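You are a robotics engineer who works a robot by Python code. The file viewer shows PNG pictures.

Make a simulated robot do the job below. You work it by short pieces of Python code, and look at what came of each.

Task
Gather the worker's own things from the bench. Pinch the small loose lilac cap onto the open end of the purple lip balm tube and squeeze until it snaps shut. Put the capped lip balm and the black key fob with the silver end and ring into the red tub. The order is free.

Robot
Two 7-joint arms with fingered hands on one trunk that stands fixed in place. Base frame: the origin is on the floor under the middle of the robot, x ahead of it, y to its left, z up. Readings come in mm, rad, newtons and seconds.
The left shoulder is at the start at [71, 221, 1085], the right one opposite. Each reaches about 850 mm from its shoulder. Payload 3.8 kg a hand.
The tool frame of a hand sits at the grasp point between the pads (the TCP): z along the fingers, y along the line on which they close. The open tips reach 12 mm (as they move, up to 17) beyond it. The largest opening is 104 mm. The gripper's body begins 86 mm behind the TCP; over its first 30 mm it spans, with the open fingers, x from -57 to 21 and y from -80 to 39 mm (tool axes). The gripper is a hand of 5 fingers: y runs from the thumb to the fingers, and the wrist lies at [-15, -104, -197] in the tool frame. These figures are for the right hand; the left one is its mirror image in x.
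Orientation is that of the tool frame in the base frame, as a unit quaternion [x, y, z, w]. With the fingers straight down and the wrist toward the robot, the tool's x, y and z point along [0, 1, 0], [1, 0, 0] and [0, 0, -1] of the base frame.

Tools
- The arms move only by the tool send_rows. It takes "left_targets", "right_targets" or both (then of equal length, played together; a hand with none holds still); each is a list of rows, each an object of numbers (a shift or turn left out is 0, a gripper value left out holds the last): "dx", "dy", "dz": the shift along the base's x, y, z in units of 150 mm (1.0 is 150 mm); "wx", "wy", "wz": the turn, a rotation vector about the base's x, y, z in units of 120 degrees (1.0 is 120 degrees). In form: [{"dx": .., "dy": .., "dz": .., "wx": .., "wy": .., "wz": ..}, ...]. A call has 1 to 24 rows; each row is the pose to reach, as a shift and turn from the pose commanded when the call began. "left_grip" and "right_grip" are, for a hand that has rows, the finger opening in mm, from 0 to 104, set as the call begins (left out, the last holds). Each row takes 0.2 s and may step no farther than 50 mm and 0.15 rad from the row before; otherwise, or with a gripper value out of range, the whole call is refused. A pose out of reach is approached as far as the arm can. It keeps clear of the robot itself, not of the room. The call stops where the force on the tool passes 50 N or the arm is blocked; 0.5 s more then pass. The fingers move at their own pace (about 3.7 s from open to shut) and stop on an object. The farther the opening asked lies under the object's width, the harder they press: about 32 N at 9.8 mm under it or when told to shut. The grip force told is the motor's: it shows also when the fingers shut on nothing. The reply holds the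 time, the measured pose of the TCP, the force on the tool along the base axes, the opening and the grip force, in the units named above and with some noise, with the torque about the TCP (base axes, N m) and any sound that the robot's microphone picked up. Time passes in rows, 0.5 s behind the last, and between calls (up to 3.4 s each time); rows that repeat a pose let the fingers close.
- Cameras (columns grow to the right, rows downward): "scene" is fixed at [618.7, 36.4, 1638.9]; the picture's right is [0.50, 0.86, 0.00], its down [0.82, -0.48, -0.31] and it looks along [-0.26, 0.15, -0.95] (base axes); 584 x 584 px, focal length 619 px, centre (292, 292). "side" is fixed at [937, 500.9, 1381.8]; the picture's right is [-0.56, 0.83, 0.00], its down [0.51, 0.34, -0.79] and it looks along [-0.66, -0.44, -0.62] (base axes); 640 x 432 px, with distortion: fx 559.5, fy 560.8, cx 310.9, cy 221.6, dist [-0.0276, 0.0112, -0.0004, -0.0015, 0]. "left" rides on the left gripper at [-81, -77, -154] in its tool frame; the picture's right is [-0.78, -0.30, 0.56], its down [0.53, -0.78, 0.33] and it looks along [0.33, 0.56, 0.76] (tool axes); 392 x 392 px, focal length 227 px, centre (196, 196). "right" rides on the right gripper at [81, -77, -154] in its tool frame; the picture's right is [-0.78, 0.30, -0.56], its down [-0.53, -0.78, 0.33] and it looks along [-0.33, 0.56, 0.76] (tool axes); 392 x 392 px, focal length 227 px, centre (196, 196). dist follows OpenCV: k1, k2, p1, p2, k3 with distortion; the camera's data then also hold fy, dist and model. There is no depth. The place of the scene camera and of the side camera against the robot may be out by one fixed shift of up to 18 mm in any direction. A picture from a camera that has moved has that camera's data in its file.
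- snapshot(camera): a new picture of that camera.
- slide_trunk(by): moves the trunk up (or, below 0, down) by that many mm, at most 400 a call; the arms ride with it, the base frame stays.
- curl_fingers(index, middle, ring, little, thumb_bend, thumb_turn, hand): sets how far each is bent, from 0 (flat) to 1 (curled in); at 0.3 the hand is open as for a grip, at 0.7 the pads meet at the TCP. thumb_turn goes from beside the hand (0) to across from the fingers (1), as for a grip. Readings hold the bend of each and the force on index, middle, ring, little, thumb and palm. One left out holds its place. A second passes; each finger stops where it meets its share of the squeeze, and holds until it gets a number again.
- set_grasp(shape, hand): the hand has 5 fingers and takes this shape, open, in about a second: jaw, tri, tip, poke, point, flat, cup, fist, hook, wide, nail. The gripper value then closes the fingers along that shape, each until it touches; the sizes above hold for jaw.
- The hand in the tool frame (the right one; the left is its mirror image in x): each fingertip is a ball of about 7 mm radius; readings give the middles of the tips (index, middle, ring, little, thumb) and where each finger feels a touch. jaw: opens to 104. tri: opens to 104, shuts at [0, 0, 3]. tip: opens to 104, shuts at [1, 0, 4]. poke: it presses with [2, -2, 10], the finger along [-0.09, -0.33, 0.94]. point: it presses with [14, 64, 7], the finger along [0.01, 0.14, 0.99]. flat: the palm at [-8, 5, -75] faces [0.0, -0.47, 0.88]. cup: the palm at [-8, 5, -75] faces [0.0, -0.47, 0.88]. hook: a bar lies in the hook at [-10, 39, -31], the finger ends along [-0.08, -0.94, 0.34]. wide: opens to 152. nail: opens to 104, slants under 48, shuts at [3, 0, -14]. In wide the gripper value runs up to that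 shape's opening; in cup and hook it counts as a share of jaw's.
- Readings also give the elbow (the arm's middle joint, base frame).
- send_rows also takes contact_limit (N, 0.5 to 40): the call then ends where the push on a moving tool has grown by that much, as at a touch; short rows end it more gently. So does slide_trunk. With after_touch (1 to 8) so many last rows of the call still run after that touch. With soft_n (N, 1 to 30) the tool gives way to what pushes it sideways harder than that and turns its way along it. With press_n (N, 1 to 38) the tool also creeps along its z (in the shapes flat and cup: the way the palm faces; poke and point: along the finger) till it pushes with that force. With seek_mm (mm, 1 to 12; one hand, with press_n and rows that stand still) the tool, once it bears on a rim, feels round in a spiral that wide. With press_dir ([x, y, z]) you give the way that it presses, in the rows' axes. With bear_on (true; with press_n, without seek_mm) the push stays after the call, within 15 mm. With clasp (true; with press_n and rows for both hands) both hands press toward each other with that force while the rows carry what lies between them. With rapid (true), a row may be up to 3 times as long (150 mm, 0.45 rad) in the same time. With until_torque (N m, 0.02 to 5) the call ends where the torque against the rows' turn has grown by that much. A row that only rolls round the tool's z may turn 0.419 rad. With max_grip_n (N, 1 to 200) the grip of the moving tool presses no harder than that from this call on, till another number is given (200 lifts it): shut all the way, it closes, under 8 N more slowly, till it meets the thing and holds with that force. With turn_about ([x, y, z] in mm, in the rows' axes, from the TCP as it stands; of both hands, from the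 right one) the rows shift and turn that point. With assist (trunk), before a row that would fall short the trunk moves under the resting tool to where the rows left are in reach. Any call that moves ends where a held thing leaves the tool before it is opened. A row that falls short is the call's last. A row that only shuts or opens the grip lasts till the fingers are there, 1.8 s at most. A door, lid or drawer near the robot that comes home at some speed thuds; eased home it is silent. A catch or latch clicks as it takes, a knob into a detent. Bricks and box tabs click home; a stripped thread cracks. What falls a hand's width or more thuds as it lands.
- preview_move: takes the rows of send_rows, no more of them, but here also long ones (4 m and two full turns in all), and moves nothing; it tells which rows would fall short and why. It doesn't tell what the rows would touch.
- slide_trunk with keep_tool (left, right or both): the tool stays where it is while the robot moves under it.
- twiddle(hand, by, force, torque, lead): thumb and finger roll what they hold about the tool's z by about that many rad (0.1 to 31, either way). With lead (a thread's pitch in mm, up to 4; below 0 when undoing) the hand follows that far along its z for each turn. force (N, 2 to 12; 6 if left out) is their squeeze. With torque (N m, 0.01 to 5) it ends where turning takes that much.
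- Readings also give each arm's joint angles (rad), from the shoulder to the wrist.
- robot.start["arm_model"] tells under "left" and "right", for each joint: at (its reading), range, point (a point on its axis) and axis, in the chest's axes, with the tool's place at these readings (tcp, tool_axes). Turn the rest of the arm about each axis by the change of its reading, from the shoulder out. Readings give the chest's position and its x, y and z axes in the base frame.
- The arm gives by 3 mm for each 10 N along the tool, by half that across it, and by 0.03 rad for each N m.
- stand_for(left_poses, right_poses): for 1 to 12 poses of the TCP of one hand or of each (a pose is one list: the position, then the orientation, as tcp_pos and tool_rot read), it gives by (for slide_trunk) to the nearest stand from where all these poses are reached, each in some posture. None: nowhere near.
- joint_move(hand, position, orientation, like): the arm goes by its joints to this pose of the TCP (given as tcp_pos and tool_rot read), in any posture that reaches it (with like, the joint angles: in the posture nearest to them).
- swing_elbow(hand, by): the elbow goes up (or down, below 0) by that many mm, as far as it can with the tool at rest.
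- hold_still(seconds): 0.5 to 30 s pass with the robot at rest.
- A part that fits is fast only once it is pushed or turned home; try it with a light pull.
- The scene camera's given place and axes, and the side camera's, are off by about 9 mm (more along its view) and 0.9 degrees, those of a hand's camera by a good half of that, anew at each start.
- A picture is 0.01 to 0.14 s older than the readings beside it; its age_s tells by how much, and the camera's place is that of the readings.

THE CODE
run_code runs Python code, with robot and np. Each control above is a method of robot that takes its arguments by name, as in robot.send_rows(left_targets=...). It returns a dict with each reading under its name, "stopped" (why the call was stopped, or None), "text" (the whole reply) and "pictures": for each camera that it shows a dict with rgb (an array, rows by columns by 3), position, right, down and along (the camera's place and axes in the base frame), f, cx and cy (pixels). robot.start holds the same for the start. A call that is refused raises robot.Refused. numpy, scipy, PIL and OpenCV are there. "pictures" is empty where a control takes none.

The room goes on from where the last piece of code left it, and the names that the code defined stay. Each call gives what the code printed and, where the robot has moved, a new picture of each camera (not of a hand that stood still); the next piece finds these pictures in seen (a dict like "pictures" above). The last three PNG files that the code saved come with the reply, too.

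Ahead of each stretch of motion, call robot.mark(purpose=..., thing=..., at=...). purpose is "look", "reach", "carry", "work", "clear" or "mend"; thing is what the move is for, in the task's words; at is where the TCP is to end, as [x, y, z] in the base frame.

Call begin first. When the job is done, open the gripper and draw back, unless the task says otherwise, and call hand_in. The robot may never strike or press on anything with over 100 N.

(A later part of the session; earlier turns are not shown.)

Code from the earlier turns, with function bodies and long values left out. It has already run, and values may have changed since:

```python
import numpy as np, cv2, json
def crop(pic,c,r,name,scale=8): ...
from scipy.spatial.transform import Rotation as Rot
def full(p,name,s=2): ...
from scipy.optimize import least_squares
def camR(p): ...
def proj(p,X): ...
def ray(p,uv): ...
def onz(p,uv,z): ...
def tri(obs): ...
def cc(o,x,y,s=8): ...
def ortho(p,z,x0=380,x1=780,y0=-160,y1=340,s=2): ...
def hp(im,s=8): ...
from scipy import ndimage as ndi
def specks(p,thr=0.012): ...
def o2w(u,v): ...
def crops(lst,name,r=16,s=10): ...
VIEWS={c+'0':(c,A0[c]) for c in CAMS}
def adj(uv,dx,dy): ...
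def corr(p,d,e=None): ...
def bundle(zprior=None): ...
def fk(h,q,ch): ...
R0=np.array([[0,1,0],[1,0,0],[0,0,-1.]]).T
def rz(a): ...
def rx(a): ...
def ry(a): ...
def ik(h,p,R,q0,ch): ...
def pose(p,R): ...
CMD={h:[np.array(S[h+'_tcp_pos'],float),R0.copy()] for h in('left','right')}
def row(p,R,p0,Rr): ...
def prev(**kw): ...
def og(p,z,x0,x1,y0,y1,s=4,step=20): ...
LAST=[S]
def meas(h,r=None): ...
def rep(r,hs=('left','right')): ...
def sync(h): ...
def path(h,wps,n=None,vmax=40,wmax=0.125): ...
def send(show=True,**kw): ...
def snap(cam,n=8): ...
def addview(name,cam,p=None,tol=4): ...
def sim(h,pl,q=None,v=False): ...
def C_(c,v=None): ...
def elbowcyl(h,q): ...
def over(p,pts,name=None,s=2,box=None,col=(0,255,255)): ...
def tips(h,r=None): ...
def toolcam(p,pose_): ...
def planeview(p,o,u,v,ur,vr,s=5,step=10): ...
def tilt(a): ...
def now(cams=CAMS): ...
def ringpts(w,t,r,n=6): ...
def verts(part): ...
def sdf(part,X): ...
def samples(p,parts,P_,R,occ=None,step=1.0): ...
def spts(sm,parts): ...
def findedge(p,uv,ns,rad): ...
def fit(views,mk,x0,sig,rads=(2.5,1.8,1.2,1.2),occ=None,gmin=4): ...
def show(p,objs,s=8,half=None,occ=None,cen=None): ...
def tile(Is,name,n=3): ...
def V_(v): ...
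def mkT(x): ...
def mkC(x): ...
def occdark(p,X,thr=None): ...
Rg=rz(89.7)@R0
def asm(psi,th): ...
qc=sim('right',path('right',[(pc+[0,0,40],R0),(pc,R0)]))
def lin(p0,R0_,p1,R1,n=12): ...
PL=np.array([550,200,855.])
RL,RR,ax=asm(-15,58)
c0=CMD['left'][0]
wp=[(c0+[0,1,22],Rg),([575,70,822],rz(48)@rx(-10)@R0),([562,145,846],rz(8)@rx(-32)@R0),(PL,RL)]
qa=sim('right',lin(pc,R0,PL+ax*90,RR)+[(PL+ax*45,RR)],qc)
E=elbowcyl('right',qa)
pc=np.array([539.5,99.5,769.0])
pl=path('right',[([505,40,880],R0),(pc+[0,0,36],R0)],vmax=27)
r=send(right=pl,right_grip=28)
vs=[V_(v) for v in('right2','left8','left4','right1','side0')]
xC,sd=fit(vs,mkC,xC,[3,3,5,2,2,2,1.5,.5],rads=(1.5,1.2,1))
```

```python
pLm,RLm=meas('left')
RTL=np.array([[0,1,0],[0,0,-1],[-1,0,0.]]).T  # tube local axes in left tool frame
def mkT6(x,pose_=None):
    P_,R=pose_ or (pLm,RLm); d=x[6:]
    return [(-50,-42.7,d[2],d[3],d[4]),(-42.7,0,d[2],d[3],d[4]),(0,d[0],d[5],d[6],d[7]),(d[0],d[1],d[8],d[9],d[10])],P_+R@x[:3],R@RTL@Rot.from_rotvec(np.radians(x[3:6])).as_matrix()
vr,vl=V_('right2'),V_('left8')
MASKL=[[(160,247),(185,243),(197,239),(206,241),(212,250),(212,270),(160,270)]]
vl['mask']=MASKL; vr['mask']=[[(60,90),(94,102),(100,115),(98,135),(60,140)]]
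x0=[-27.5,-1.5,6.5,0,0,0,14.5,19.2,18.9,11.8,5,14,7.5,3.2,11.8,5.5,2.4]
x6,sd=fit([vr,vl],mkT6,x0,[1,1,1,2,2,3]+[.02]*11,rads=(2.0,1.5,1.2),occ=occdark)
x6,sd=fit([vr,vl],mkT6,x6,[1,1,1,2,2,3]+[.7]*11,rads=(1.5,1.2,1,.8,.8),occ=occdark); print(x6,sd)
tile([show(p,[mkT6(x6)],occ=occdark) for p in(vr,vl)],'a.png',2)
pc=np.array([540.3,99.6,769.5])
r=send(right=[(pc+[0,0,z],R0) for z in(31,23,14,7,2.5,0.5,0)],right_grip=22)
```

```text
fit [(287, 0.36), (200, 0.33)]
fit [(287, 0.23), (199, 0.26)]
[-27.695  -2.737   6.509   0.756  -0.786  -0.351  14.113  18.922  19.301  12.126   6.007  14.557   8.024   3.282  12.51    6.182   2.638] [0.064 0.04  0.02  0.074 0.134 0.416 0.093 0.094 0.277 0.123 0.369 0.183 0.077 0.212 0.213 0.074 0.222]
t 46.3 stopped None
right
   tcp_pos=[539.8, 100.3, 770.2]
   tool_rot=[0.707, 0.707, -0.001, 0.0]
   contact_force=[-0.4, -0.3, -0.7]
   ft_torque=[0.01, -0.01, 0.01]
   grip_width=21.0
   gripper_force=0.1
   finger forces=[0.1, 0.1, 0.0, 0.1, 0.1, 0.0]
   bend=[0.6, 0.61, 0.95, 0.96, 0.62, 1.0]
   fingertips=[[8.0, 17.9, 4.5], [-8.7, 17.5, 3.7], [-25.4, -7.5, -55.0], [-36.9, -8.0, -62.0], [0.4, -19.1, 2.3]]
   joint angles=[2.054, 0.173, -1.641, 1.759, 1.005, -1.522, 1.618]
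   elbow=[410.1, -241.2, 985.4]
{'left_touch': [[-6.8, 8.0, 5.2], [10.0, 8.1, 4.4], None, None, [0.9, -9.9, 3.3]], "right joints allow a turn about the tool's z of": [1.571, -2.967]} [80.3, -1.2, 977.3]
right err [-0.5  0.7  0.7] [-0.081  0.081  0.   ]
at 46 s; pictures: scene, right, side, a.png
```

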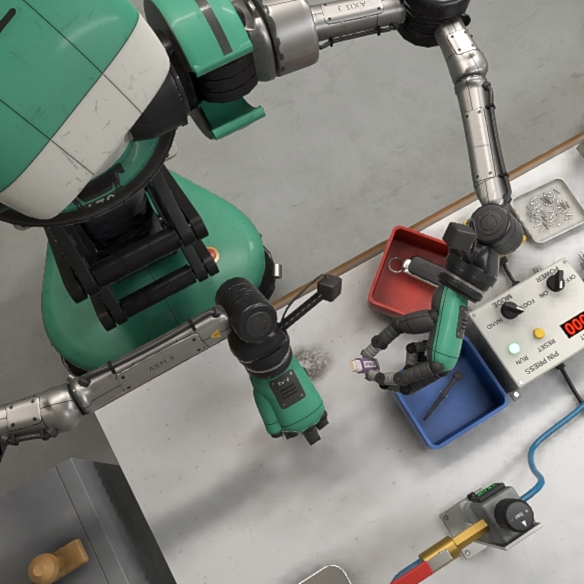

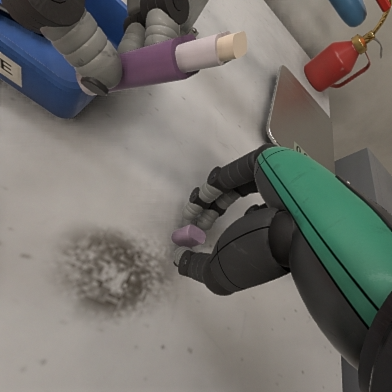

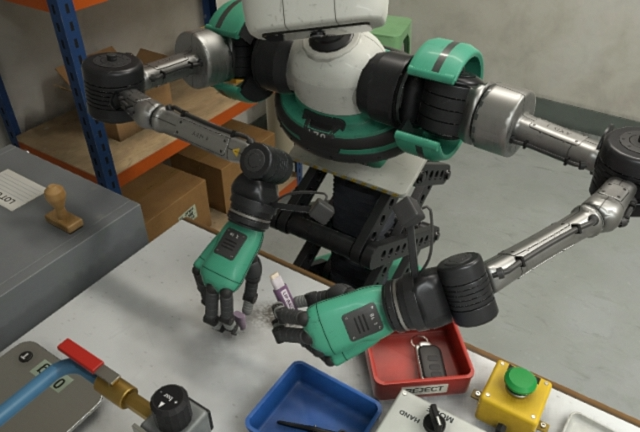

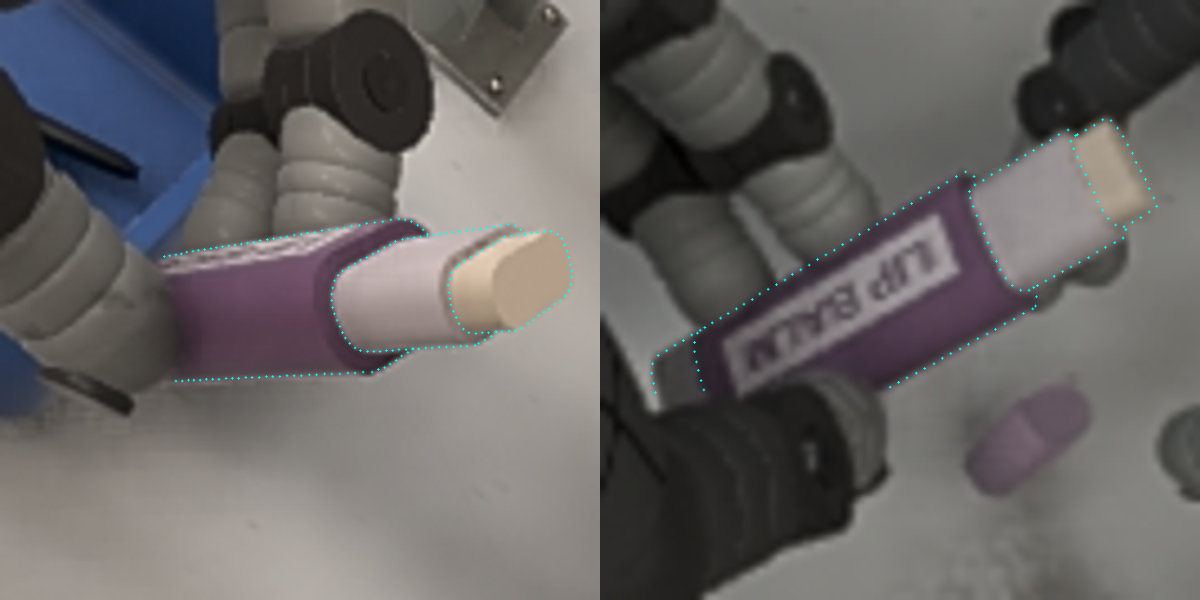

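```python
addview('right3','right'); addview('left9','left'); poseR3=meas('right')
r=send(right=[(pc,R0)]*5,right_grip=0,max_grip_n=18)
N=now(['left','right']); over(N['right'],[],'a.png',12,(155,195,235,285)); over(N['left'],[],'b.png',10,(190,190,290,290));
```

```text
right3 matches 32 mean off [-1.14   0.559] [0. 0. 0.]
left9 matches 37 mean off [-0.02  -0.413] [0. 0. 0.]
t 48.5 stopped None
right
   tcp_pos=[539.7, 100.3, 770.3]
   tool_rot=[0.707, 0.707, -0.001, 0.0]
   contact_force=[-0.4, 0.4, -0.2]
   ft_torque=[-0.01, 0.02, -0.02]
   grip_width=6.0
   gripper_force=12.3
   finger forces=[6.3, 6.7, 0.1, 0.0, 11.4, 0.1]
   bend=[0.68, 0.68, 1.0, 1.0, 0.67, 1.0]
   fingertips=[[9.3, 9.8, 3.8], [-8.9, 9.6, 3.2], [-25.0, -6.4, -64.8], [-36.3, -7.1, -70.4], [0.0, -11.2, 3.9]]
   joint angles=[2.054, 0.173, -1.641, 1.759, 1.005, -1.522, 1.618]
   elbow=[410.1, -241.2, 985.4]
{'left_mean force': [-0.11, -0.09, -0.24], 'left_touch': [[-7.4, 7.9, 5.5], [9.7, 8.3, 4.2], None, None, [0.8, -9.9, 4.4]], 'right_mean force': [-0.06, 0.07, 0.28], 'right_touch': [[6.3, 5.2, 4.4], [-7.7, 5.4, 2.5], None, None, [0.2, -5.8, 4.2]], "right joints allow a turn about the tool's z of": [1.571, -2.967]} [80.3, -1.3, 977.3]
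right err [-0.6  0.7  0.8] [-0.081  0.081  0.   ]
at 49 s; pictures: scene, right, side, a.png, b.png
```

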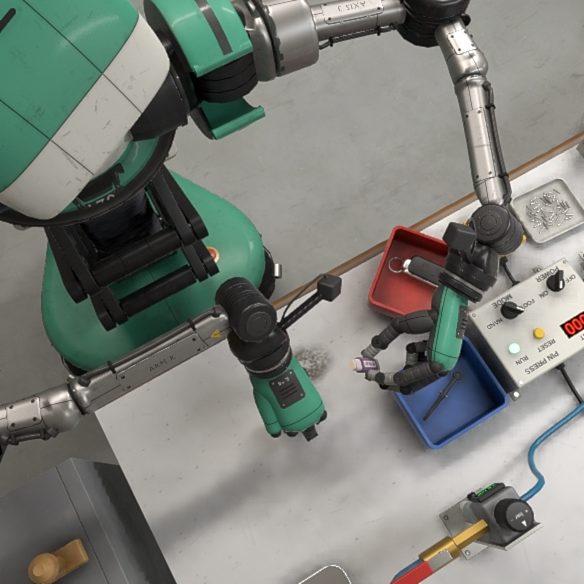

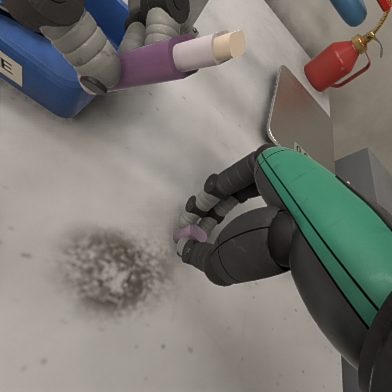

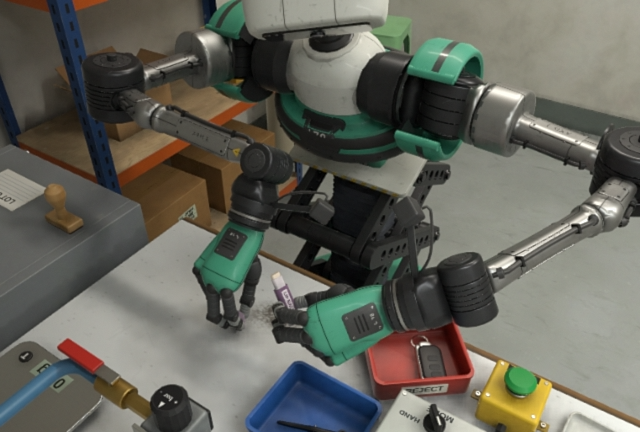

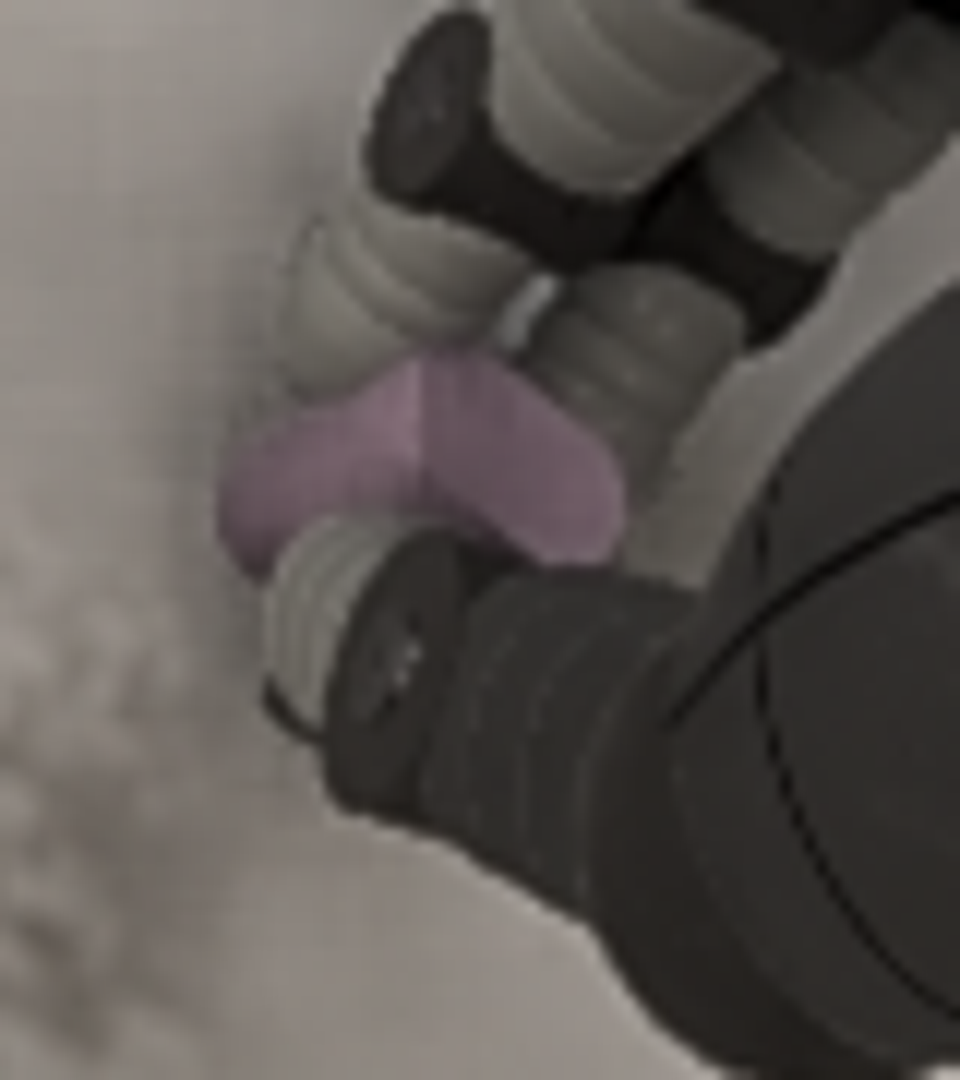

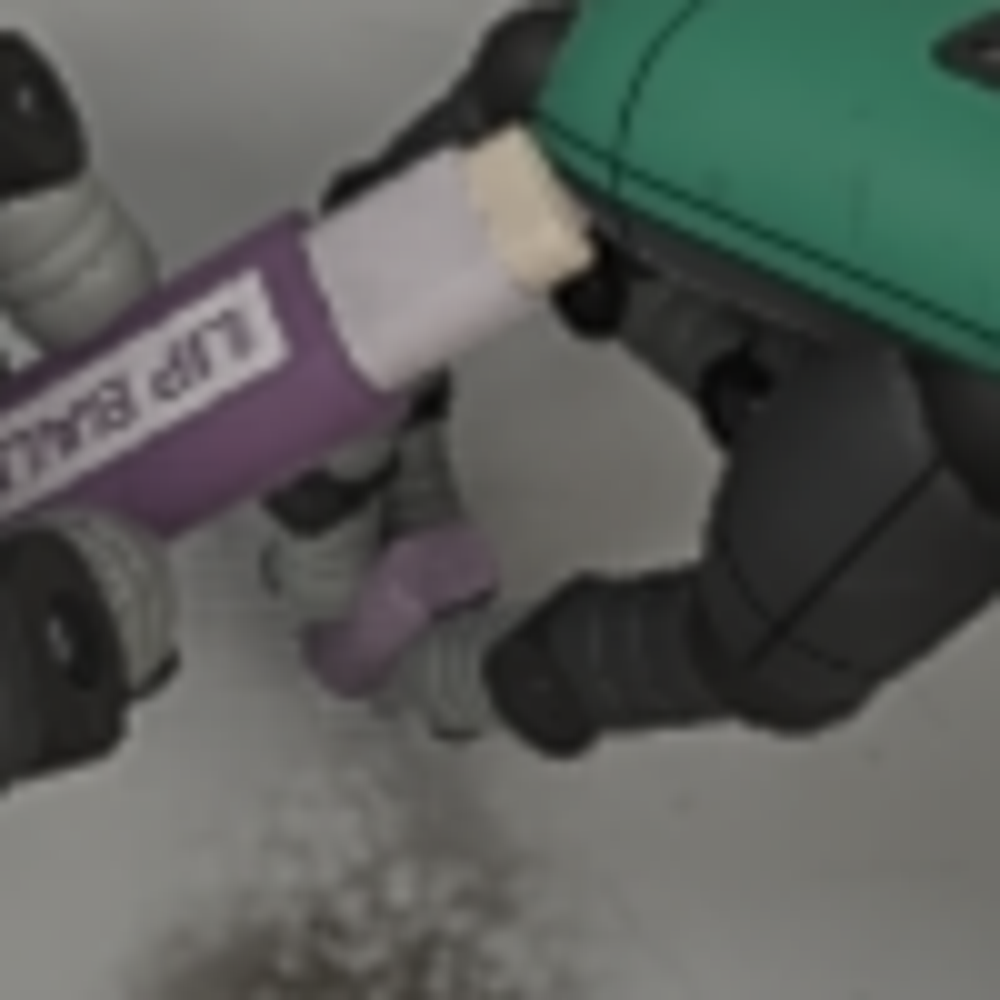

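```python
bundle((750.3,0.4))
N=now(['left','right']); pRm,RRm=meas('right'); pLm,RLm=meas('left')
RCL=np.diag([1,-1,-1.])
CAPP=[(0,23.1,19.0,11.8,5.1)]
def mkC6(x,pose_=None):
    P_,R=pose_ or (pRm,RRm); return CAPP,P_+R@x[:3],R@Rot.from_rotvec(np.radians(x[3:6])).as_matrix()@RCL
MASKR=[[(176,244),(180,237),(190,236),(200,241),(215,241),(215,280),(170,280)],[(177,225),(185,223),(185,231),(177,232)]]
N['right']['mask']=MASKR; N['left']['mask']=[[(227,258),(231,250),(240,249),(245,270),(227,270)],[(221,246),(227,245),(227,253),(221,253)]]
c6,sd=fit([N['right'],N['left']],mkC6,[0,0,20.2,0,0,0],[1,1,1,4,4,4],rads=(1.3,1,.8),occ=occdark); print(c6,sd)
tile([show(p,[mkC6(c6)],occ=occdark) for p in N.values()],'a.png',2)
vr=V_('right3');vl=V_('left9'); vl['mask']=MASKL; vr['mask']=[[(60,40),(121,50),(125,70),(122,100),(60,100)]]
x6,sd=fit([vr,vl],mkT6,x6,[1,1,1,2,2,3]+[.1]*11,rads=(1.5,1.2,1,.8),occ=occdark); print(x6)
def target(gap,x6,c6):
    # right TCP pose that puts the cap's mouth 'gap' mm beyond the tube's shoulder, on its axis
    _,Pt,Rt_=mkT6(x6); Rc=Rt_@np.diag([-1,-1,1.]); RR_=Rc@(Rot.from_rotvec(np.radians(c6[3:6])).as_matrix()@RCL).T
    return Pt+Rt_[:,2]*gap-RR_@c6[:3],RR_
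cc6=c6*np.array([1,1,1,.5,.5,.5])
pa,Ra=target(27,x6,cc6); print(pa,np.degrees(Rot.from_matrix(Ra@RR.T).as_rotvec()))
a_=-Ra[:,2]
wp=[(pc+[0,0,25],R0),([533,95,880],rz(28)@rx(8)@R0),(pa+a_*22+[0,-22,0],rz(-15)@Ra),(pa+a_*10,Ra),(pa,Ra)]
pl=path('right',wp,vmax=16,wmax=0.11); print(len(pl),prev(right=pl+[target(0,x6,cc6)])); sim('right',pl)
tip=mkT6(x6)[1]+mkT6(x6)[2][:,2]*19
for p,R in pl: print((R.T@(tip-p)).round(),end=' ')
```

```text
scene0 117 rms 0.12
side0 61 rms 0.13
left0 32 rms 0.16
right0 54 rms 0.10
left1 32 rms 0.16
right1 53 rms 0.11
left2 11 rms 0.18
left4 27 rms 0.24
left5 25 rms 0.16
left6 39 rms 0.19
left7 62 rms 0.10
right2 36 rms 0.18
left8 39 rms 0.08
right3 32 rms 0.15
left9 37 rms 0.12
scene [-7.2 11.1  7.6] [-0.05  0.77 -0.19] +- [1.3 1.1 0.7] [0.07 0.08 0.04]
side [-10.8   7.3   6.8] [0.06 0.25 0.44] +- [0.8 0.8 0.7] [0.05 0.06 0.04]
left [1.9 4.  0.3] [-0.23  0.04 -0.18] +- [0.2 0.2 0.3] [0.03 0.03 0.04]
right [0.8 2.6 3.9] [-0.17  0.34 -0.56] +- [0.3 0.3 0.3] [0.05 0.04 0.05]
z 750.1152611516765 0.23844988582796423 shift [ 4.234 -9.085 -8.717]
fit [(50, 0.24), (31, 0.28)]
[-0.132 -0.541 19.455  0.434  1.196  2.3  ] [0.293 0.258 0.408 0.789 0.951 1.534]
fit [(265, 0.32), (203, 0.27)]
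[-27.748  -1.743   6.834   0.628   0.851   0.084  13.887  18.973  19.337  11.889   6.007  14.437   8.046   3.161  12.518   6.089   2.679]
[536.932 156.105 913.762] [ 0.84  -0.317  1.208]
21 every row is in reach
right fingertips at the last pose, as now bent (base frame): [[533.0, 182.0, 892.0], [551.0, 178.0, 893.0], [554.0, 125.0, 942.0], [564.0, 119.0, 946.0], [538.0, 163.0, 882.0]]
right [ 1.84  0.48 -1.26  1.79  1.58 -0.62 -0.07] maxerr 0.0 elbow [ 388. -333.  938.] wrist [ 505.  -37. 1023.]
[  70.    0. -117.] [  70.    0. -108.] [ 71.   0. -95.] [ 73.   7. -78.] [ 73.  14. -60.] [ 73.  22. -42.] [ 71.  30. -25.] [ 67.  37. -10.] [62. 43.  2.] [57. 46. 14.] [50. 46. 26.] [43. 44. 38.] [36. 40. 47.] [30. 33. 54.] [24. 26. 59.] [19. 18. 60.] [13. 13. 57.] [ 5.  6. 49.] [ 1.  0. 39.] [-0. -1. 32.] [-0. -1. 27.]
at 49 s; pictures: scene, side, a.png
```

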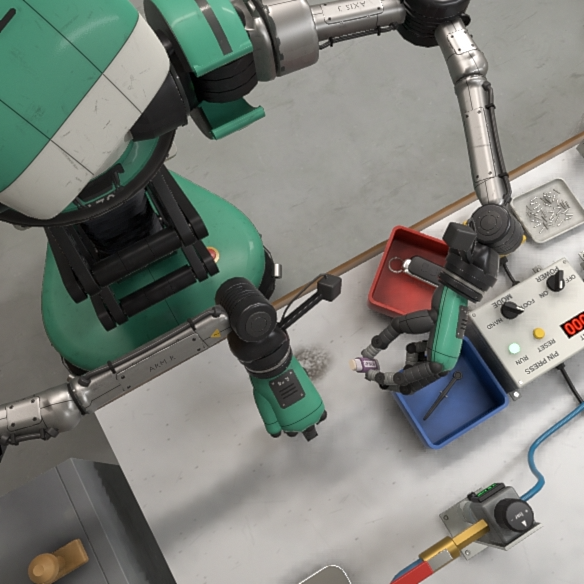

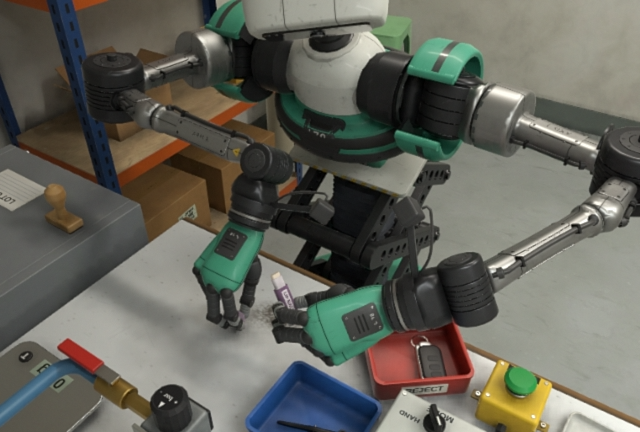

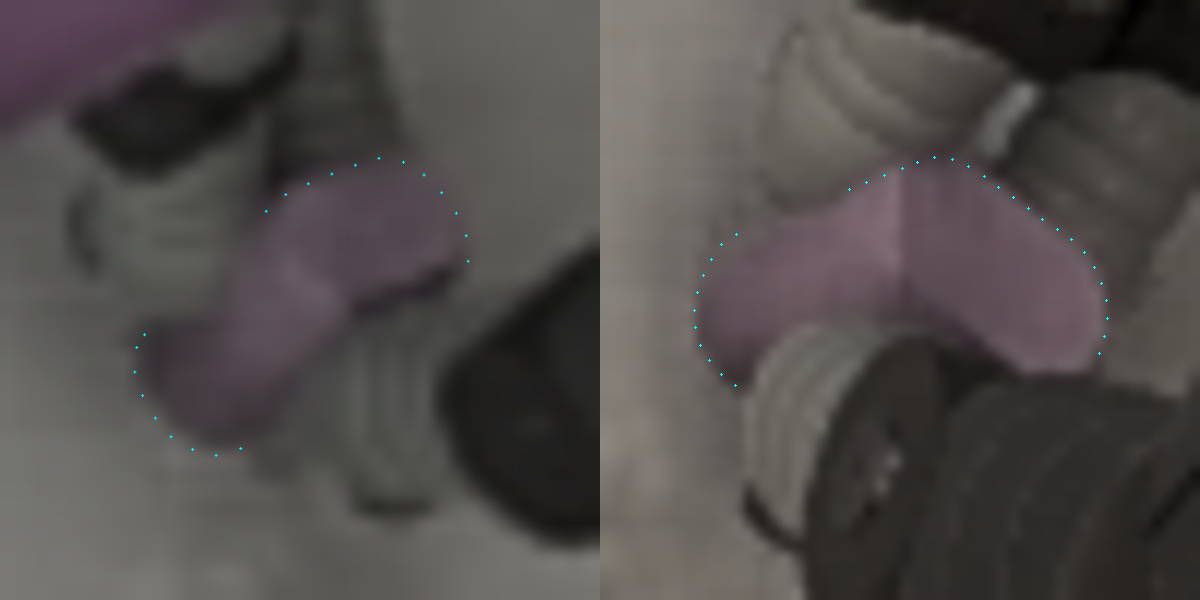

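```python
robot.mark(purpose='carry',thing='lilac cap',at=pa.tolist())
r=send(right=pl+[(pa,Ra)]); rep(r,['left'])
N=now(); pRm,RRm=meas('right'); pLm,RLm=meas('left')
tile([show(N[c],[mkT6(x6),mkC6(c6)],half=h,cen=pa-a_*22) for c,h in(('left',40),('right',35),('side',35),('scene',35))],'a.png',2)
```

```text
t 53.4 stopped None
right
   tcp_pos=[538.3, 156.0, 913.0]
   tool_rot=[0.116, 0.952, 0.282, 0.036]
   contact_force=[0.0, 1.0, -0.6]
   ft_torque=[-0.05, 0.03, -0.02]
   grip_width=7.0
   gripper_force=12.8
   finger forces=[6.2, 6.9, 0.0, 0.1, 11.5, 0.0]
   bend=[0.69, 0.68, 1.0, 1.0, 0.67, 1.0]
   fingertips=[[9.2, 8.3, 3.3], [-7.9, 9.5, 3.6], [-24.9, -4.4, -66.3], [-36.3, -5.6, -71.2], [-0.1, -11.0, 2.0]]
   joint angles=[1.888, 0.499, -1.323, 1.798, 1.621, -0.572, -0.07]
   elbow=[386.6, -336.2, 951.4]
{'left_touch': [[-6.5, 7.0, 7.1], [10.2, 8.2, 5.8], None, None, [0.6, -10.3, 3.5]], 'right_touch': [[5.9, 5.4, 2.7], [-7.9, 5.2, 2.8], None, None, [-0.8, -5.7, 2.7]], "right joints allow a turn about the tool's z of": [0.0, -2.793]} [80.1, -1.3, 977.5]
right err [ 1.368 -0.105 -0.762] [ 0.107 -0.109 -0.154]
t 53.4 stopped None
left
   tcp_pos=[549.5, 199.4, 854.6]
   tool_rot=[0.693, 0.534, -0.386, 0.293]
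   contact_force=[-0.5, 0.1, -0.5]
   ft_torque=[-0.01, 0.04, 0.03]
   grip_width=11.9
   gripper_force=21.7
   finger forces=[9.0, 8.9, 0.0, 0.0, 18.6, 0.0]
   bend=[0.66, 0.67, 1.0, 1.0, 0.63, 1.0]
   fingertips=[[-7.3, 11.4, 4.3], [9.8, 12.0, 2.7], [25.2, -3.9, -65.7], [37.1, -5.8, -71.1], [0.7, -15.3, 2.4]]
   joint angles=[2.192, 1.435, -1.862, 1.876, 2.562, -0.745, 0.058]
   elbow=[181.4, 505.9, 967.8]
{'left_touch': [[-6.5, 7.0, 7.1], [10.2, 8.2, 5.8], None, None, [0.6, -10.3, 3.5]], 'right_touch': [[5.9, 5.4, 2.7], [-7.9, 5.2, 2.8], None, None, [-0.8, -5.7, 2.7]], "right joints allow a turn about the tool's z of": [0.0, -2.793]} [80.1, -1.3, 977.5]
at 53 s; pictures: scene, right, side, a.png
```

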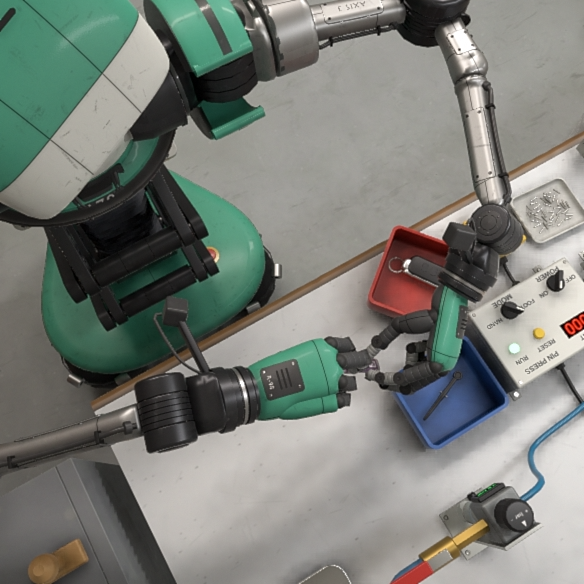

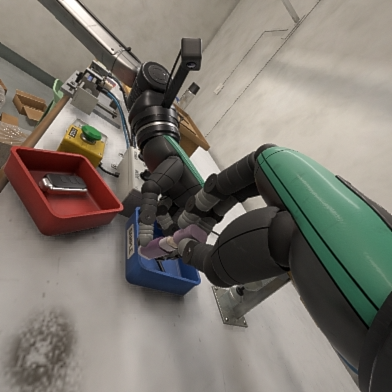

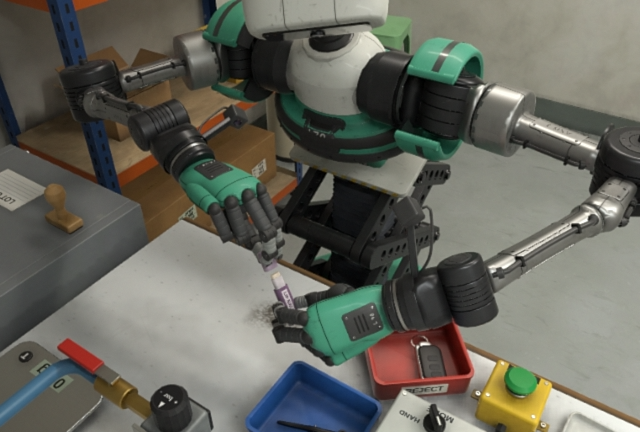

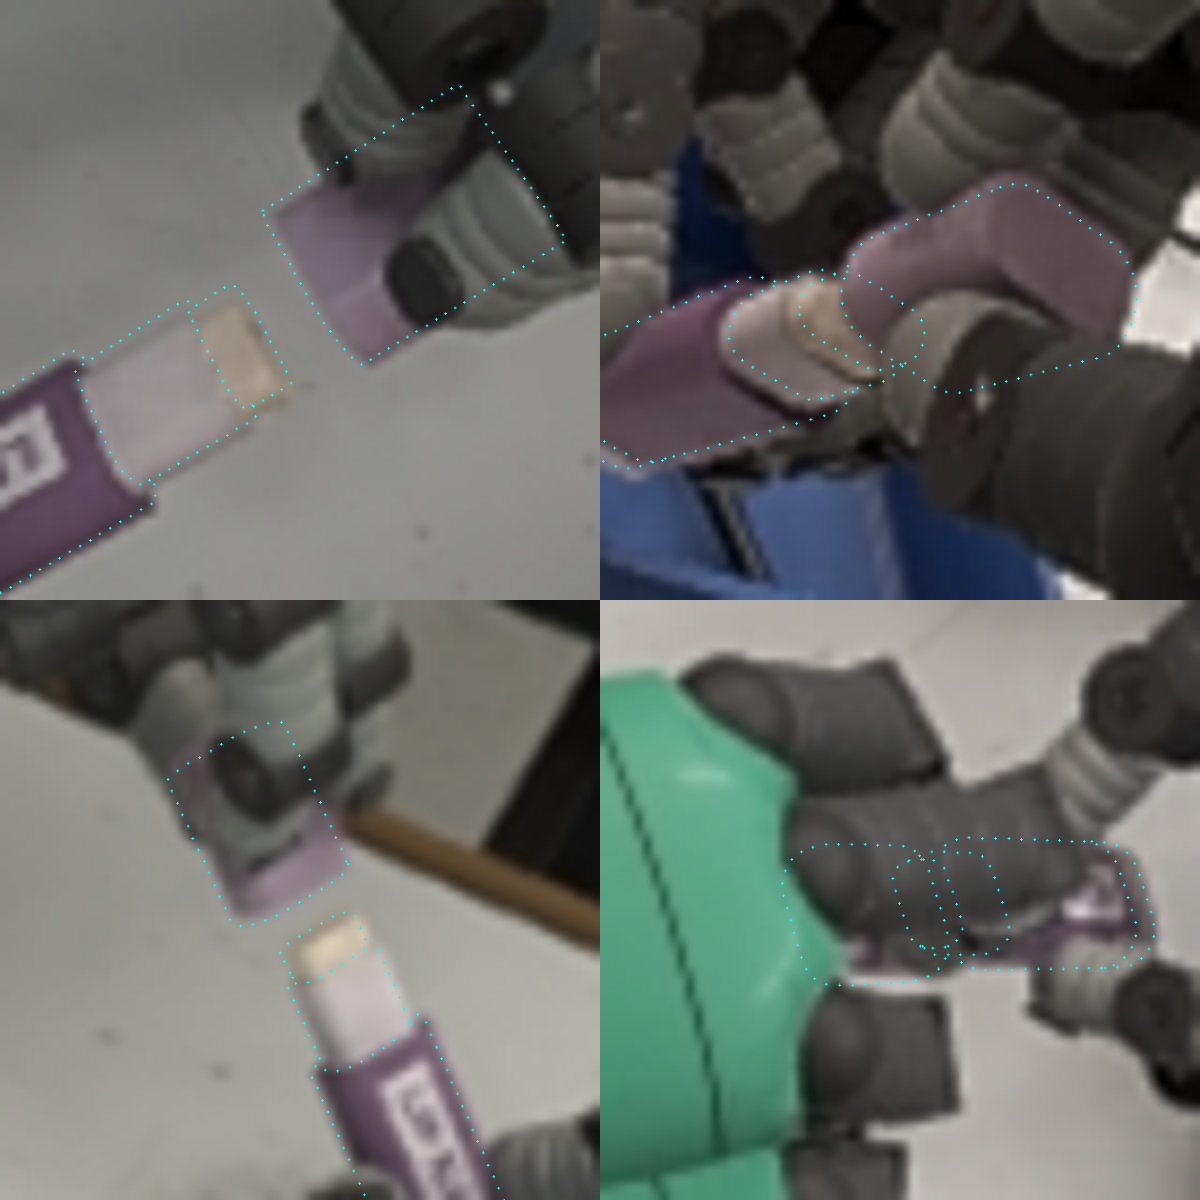

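```python
TP=[(-50,-42.7,19.1,11.9,5.3),(-42.7,0,19.1,11.9,5.3),(0,14.1,14.5,8.0,3.25),(14.1,18.95,12.5,6.1,2.65)]
def objs(x):
    return [(TP,pLm+RLm@x[:3],RLm@RTL@Rot.from_rotvec(np.radians(x[3:6])).as_matrix()),mkC6(x[6:12])]
def shifted(p,d):
    if 'spl' not in p: p['spl']=[ndi.spline_filter(p['rgbf'][...,c].astype(float)) for c in range(3)]
    q=dict(p); q['cx']=p['cx']+d[0]; q['cy']=p['cy']+d[1]; return q
def mkocc(O,k):
    def occ(p,X):
        if occdark(p,X): return True
        if k==0:
            parts,P_,R=O[1]; d=p['position']-X; d/=np.linalg.norm(d); Y=(X+np.arange(0,70,.5)[:,None]*d-P_)@R
            return sdf(parts[0],Y).min()<0.8
        return False
    return occ
def purple(p,uv):
    v=np.stack([ndi.map_coordinates(p['rgbf'][...,c],[uv[:,1]-.5,uv[:,0]-.5],order=1) for c in range(3)],-1)
    return ((v[:,0]+v[:,2])/2-v[:,1])/v.mean(1)
def fit2(views,x0,sig,rads=(1.6,1.2,1,.8),so=0.6):
    x0=np.r_[x0[:12],np.zeros(2*len(views))]; sig=np.r_[sig,np.full(2*len(views),so)]; x=x0.copy()
    for rad in rads:
        O=objs(x); D=[]
        for i,p0 in enumerate(views):
            p=shifted(p0,x[12+2*i:14+2*i])
            for k,(parts,P_,R) in enumerate(O):
                sm=samples(p,parts,P_,R,mkocc(O,k))
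                if not sm: continue
                uv=proj(p,spts(sm,parts)@R.T+P_); ns=np.array([s[4] for s in sm]); e,s=findedge(p,uv,ns,rad); ok=s>4
                kk=np.array([a[0] for a in sm]); need=(kk==1) if k==0 else (kk==0)
                ok&=~need|(purple(p,e-ns*1.3)>0.07)
                if ok.sum(): D.append((i,k,[a for a,o in zip(sm,ok) if o],e[ok],ns[ok],np.minimum(1,s[ok]/15)))
        def res(x,sp=False):
            O=objs(x); r=[((proj(views[i],spts(sm,O[k][0])@O[k][2].T+O[k][1])+x[12+2*i:14+2*i]-e)*n).sum(1)*w for i,k,sm,e,n,w in D]
            if sp: return [(d[0],d[1],len(a),round(float(np.sqrt((a**2).mean())),2)) for d,a in zip(D,r)]
            return np.r_[np.concatenate(r)/0.4,(x-x0)/sig]
        s=least_squares(res,x,loss='soft_l1',x_scale=sig); x=s.x
    print(res(x,True)); cov=np.linalg.inv(s.jac.T@s.jac)
    def rel(x):
        (_,Pt,Rt_),(_,Pc,Rc)=objs(x); return np.r_[Rt_.T@(Pc-Pt),np.degrees(Rot.from_matrix(Rt_.T@Rc@np.diag([-1,-1,1.])).as_rotvec())]
    J=np.array([(rel(x+np.eye(len(x))[i]*1e-3)-rel(x))/1e-3 for i in range(len(x))]).T
    print('tube',x[:6],'cap',x[6:12],'off',x[12:]); print('cap in tube frame',rel(x),'+-',np.sqrt(np.diag(J@cov@J.T)))
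    Is=[]; O=objs(x)
    for i,p0 in enumerate(views):
        p=shifted(p0,x[12+2*i:14+2*i]); pts=np.vstack([spts(sm,O[k][0])@O[k][2].T+O[k][1] for ii,k,sm,e,n,w in D if ii==i]); c=proj(p,(O[0][1]+O[1][1])/2)[0].astype(int); h=45
        Is.append(over(p,pts,None,8,(c[0]-h,c[1]-h,c[0]+h,c[1]+h)))
    tile(Is,'a.png',len(Is)); return x
N['left']['mask']=MASKL; N['right']['mask']=MASKR; N['side']['mask']=[[(270,303),(300,303),(320,340),(270,340)]]
xx=fit2([N['left'],N['right'],N['side']],np.r_[-27.7,-2.4,6.6,0.7,0,0,c6],[1,1,1,2,2,3,1,1,1,3,3,3])
```

```text
[(0, 0, 194, 0.26), (0, 1, 42, 0.14), (1, 0, 141, 0.26), (1, 1, 48, 0.21), (2, 0, 98, 0.24), (2, 1, 23, 0.19)]
tube [-27.786  -2.857   7.055   1.542  -0.525  -4.394] cap [ 1.05  -0.095 18.095  2.475  0.307  3.124] off [-0.689  0.221 -0.132  1.267 -0.19   0.457]
cap in tube frame [ 2.     1.116 27.369 -3.059  0.848  2.418] +- [0.12  0.189 0.089 0.634 0.485 1.439]
at 53 s; pictures: none, as the robot has not moved
```

View /workdir/runs/start0/a.png

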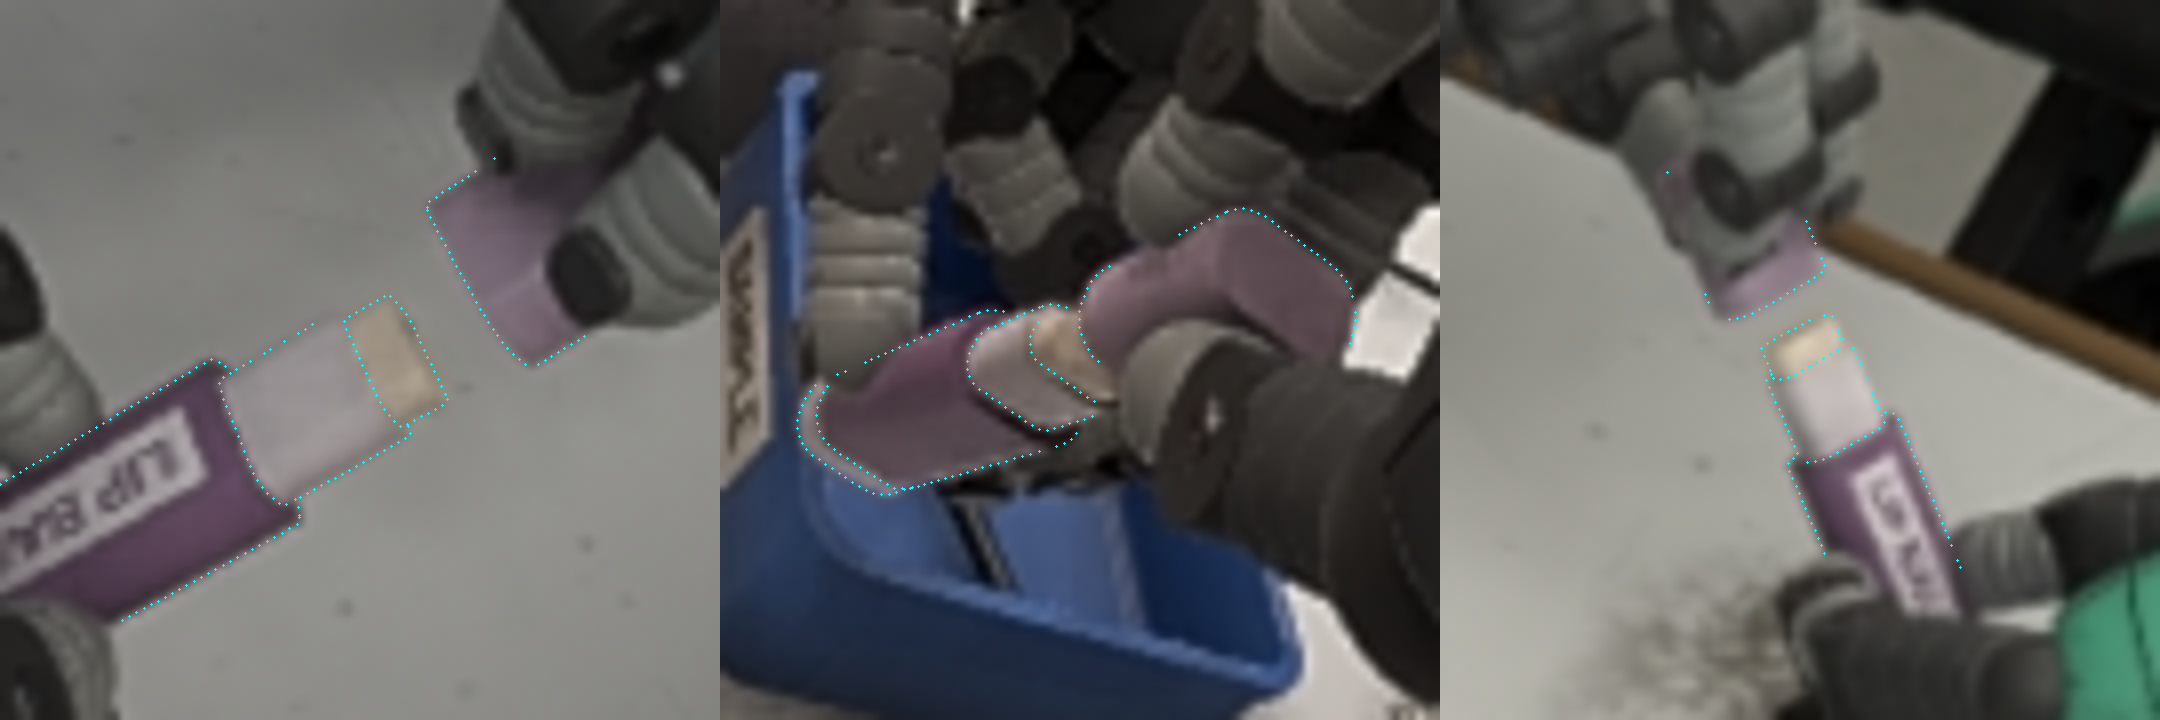

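```python
def ecc(a,b,box):
    x0,y0,x1,y1=box; A=a['rgbf'].mean(2)[y0:y1,x0:x1].astype(np.float32); B=b['rgbf'].mean(2).astype(np.float32)
    W=np.array([[1,0,x0],[0,1,y0]],np.float32); cc_,W=cv2.findTransformECC(A,B,W,cv2.MOTION_TRANSLATION,(3,100,1e-6),None,1); return round(cc_,2),W[:,2]-[x0,y0]
for v in('left7','left8','left9'): print(v,ecc(VIEWS[v][1],N['left'],(205,219,218,230)),ecc(VIEWS[v][1],N['left'],(186,231,197,240)))
tile([over(p,[],None,8,(170,195,255,260)) for p in(VIEWS['left7'][1],VIEWS['left9'][1],N['left'])]+[over(N['right'],[],None,8,(130,205,215,270))],'b.png',2)
xx2=fit2([N['left'],N['right'],N['side']],np.r_[-27.7,-2.7,6.6,0.7,-0.7,-0.3,c6],[1,1,1,.5,.5,.5,.5,.5,.5,2,2,2],so=1.0)
```

```text
left7 (0.99, array([-0.025, -0.06 ])) (0.99, array([-0.153,  0.125]))
left8 (0.99, array([-0.215,  0.101])) (0.98, array([-0.372,  0.2  ]))
left9 (0.97, array([-0.379,  0.94 ])) (0.97, array([-0.507,  0.36 ]))
[(0, 0, 194, 0.26), (0, 1, 44, 0.14), (1, 0, 144, 0.27), (1, 1, 48, 0.21), (2, 0, 98, 0.24), (2, 1, 22, 0.19)]
tube [-27.787  -2.736   7.162   1.494  -0.581  -3.008] cap [ 0.937 -0.187 18.085  2.406  0.306  2.947] off [-0.694  0.304 -0.193  1.096 -0.061  0.444]
cap in tube frame [ 2.038  1.065 27.375 -2.939  0.925  1.209] +- [0.118 0.191 0.09  0.63  0.475 1.349]
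at 53 s; pictures: b.png
```

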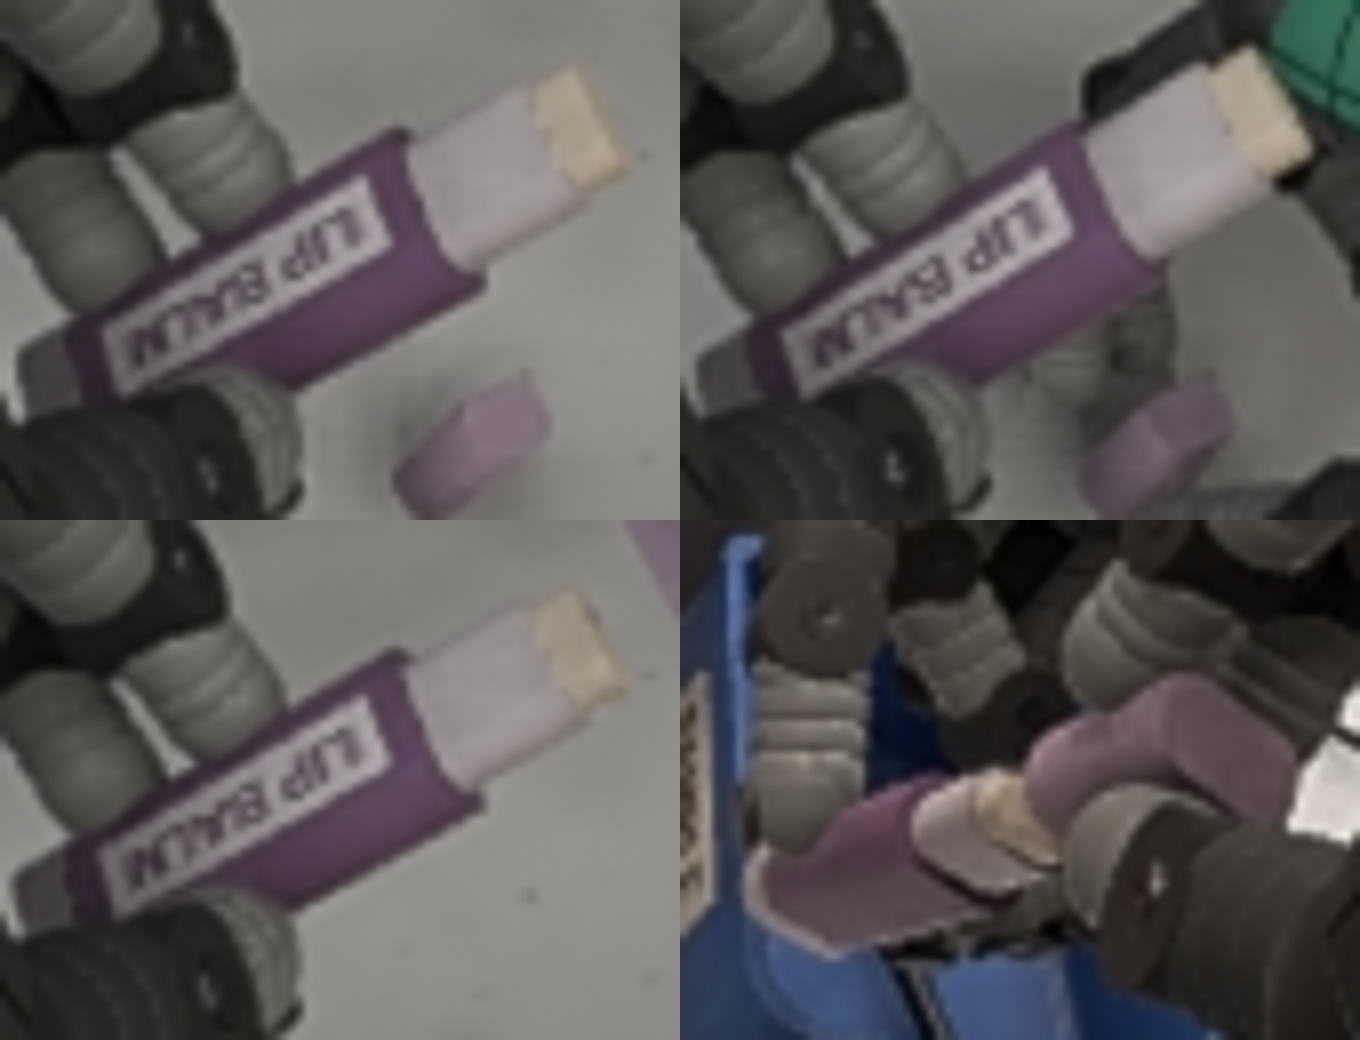

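```python
def target2(gap,x):
    (_,Pt,Rt_),_=objs(x); c=x[6:12]; Rc=Rt_@np.diag([-1,-1,1.]); RR_=Rc@(Rot.from_rotvec(np.radians(c[3:6])).as_matrix()@RCL).T
    return Pt+Rt_[:,2]*gap-RR_@c[:3],RR_
def tocmd(p,R):
    pm,Rm=meas('right'); return p+CMD['right'][0]-pm,R@Rm.T@CMD['right'][1]
xm=(xx+xx2)/2
pb,Rb=tocmd(*target2(21,xm)); print(pb-CMD['right'][0],np.degrees(Rot.from_matrix(Rb@CMD['right'][1].T).as_rotvec()))
robot.mark(purpose='work',thing='lilac cap',at=target2(0,xm)[0].tolist())
r=send(right=lin(*CMD['right'],pb,Rb,4))
def look(x,sig=[1,1,1,1.5,1.5,1.5,.7,.7,.7,2,2,2]):
    global N,pRm,RRm,pLm,RLm
    N=now(['left','right','side']); pRm,RRm=meas('right'); pLm,RLm=meas('left')
    N['left']['mask']=MASKL; N['right']['mask']=MASKR; N['side']['mask']=[[(270,303),(300,303),(320,340),(270,340)]]
    return fit2([N['left'],N['right'],N['side']],x,sig,rads=(2,1.6,1.2,1,.8),so=1.0)
x3=look(xm)
```

```text
[-1.824  2.484 -6.368] [ 2.864 -0.676 -2.099]
t 54.6 stopped None
right
   tcp_pos=[535.3, 158.9, 906.8]
   tool_rot=[0.129, 0.942, 0.305, 0.044]
   contact_force=[-0.1, -0.1, -0.1]
   ft_torque=[0.01, 0.02, 0.0]
   grip_width=7.0
   gripper_force=12.8
   finger forces=[6.2, 6.8, 0.0, 0.0, 11.5, 0.0]
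   bend=[0.69, 0.68, 1.0, 1.0, 0.67, 1.0]
   fingertips=[[9.2, 8.3, 3.3], [-7.9, 9.5, 3.6], [-24.9, -4.4, -66.3], [-36.3, -5.6, -71.2], [-0.1, -11.0, 2.0]]
   joint angles=[1.868, 0.522, -1.346, 1.847, 1.506, -0.49, 0.03]
   elbow=[384.6, -345.4, 941.5]
{'left_touch': [[-6.9, 7.8, 5.5], [9.8, 8.4, 5.2], None, None, [0.9, -9.9, 4.5]], 'right_touch': [[5.9, 4.5, 2.8], [-7.9, 5.1, 2.6], None, None, [-1.8, -5.4, 2.6]], "right joints allow a turn about the tool's z of": [0.0, 0.0]} [80.3, -1.3, 977.4]
right err [ 0.191  0.311 -0.594] [ 0.017 -0.236  0.222]
[(0, 0, 194, 0.25), (0, 1, 46, 0.16), (1, 0, 130, 0.27), (1, 1, 48, 0.2), (2, 0, 85, 0.19), (2, 1, 25, 0.26)]
tube [-27.437  -3.432   7.716   1.632  -0.311  -5.216] cap [ 0.38  -0.066 17.479  2.406  0.564  2.756] off [-1.742 -1.292 -0.611  1.476 -0.457  0.945]
cap in tube frame [ 0.184  1.228 21.802 -0.135  0.11   2.203] +- [0.118 0.192 0.091 0.654 0.526 1.399]
at 55 s; pictures: scene, right, side
```

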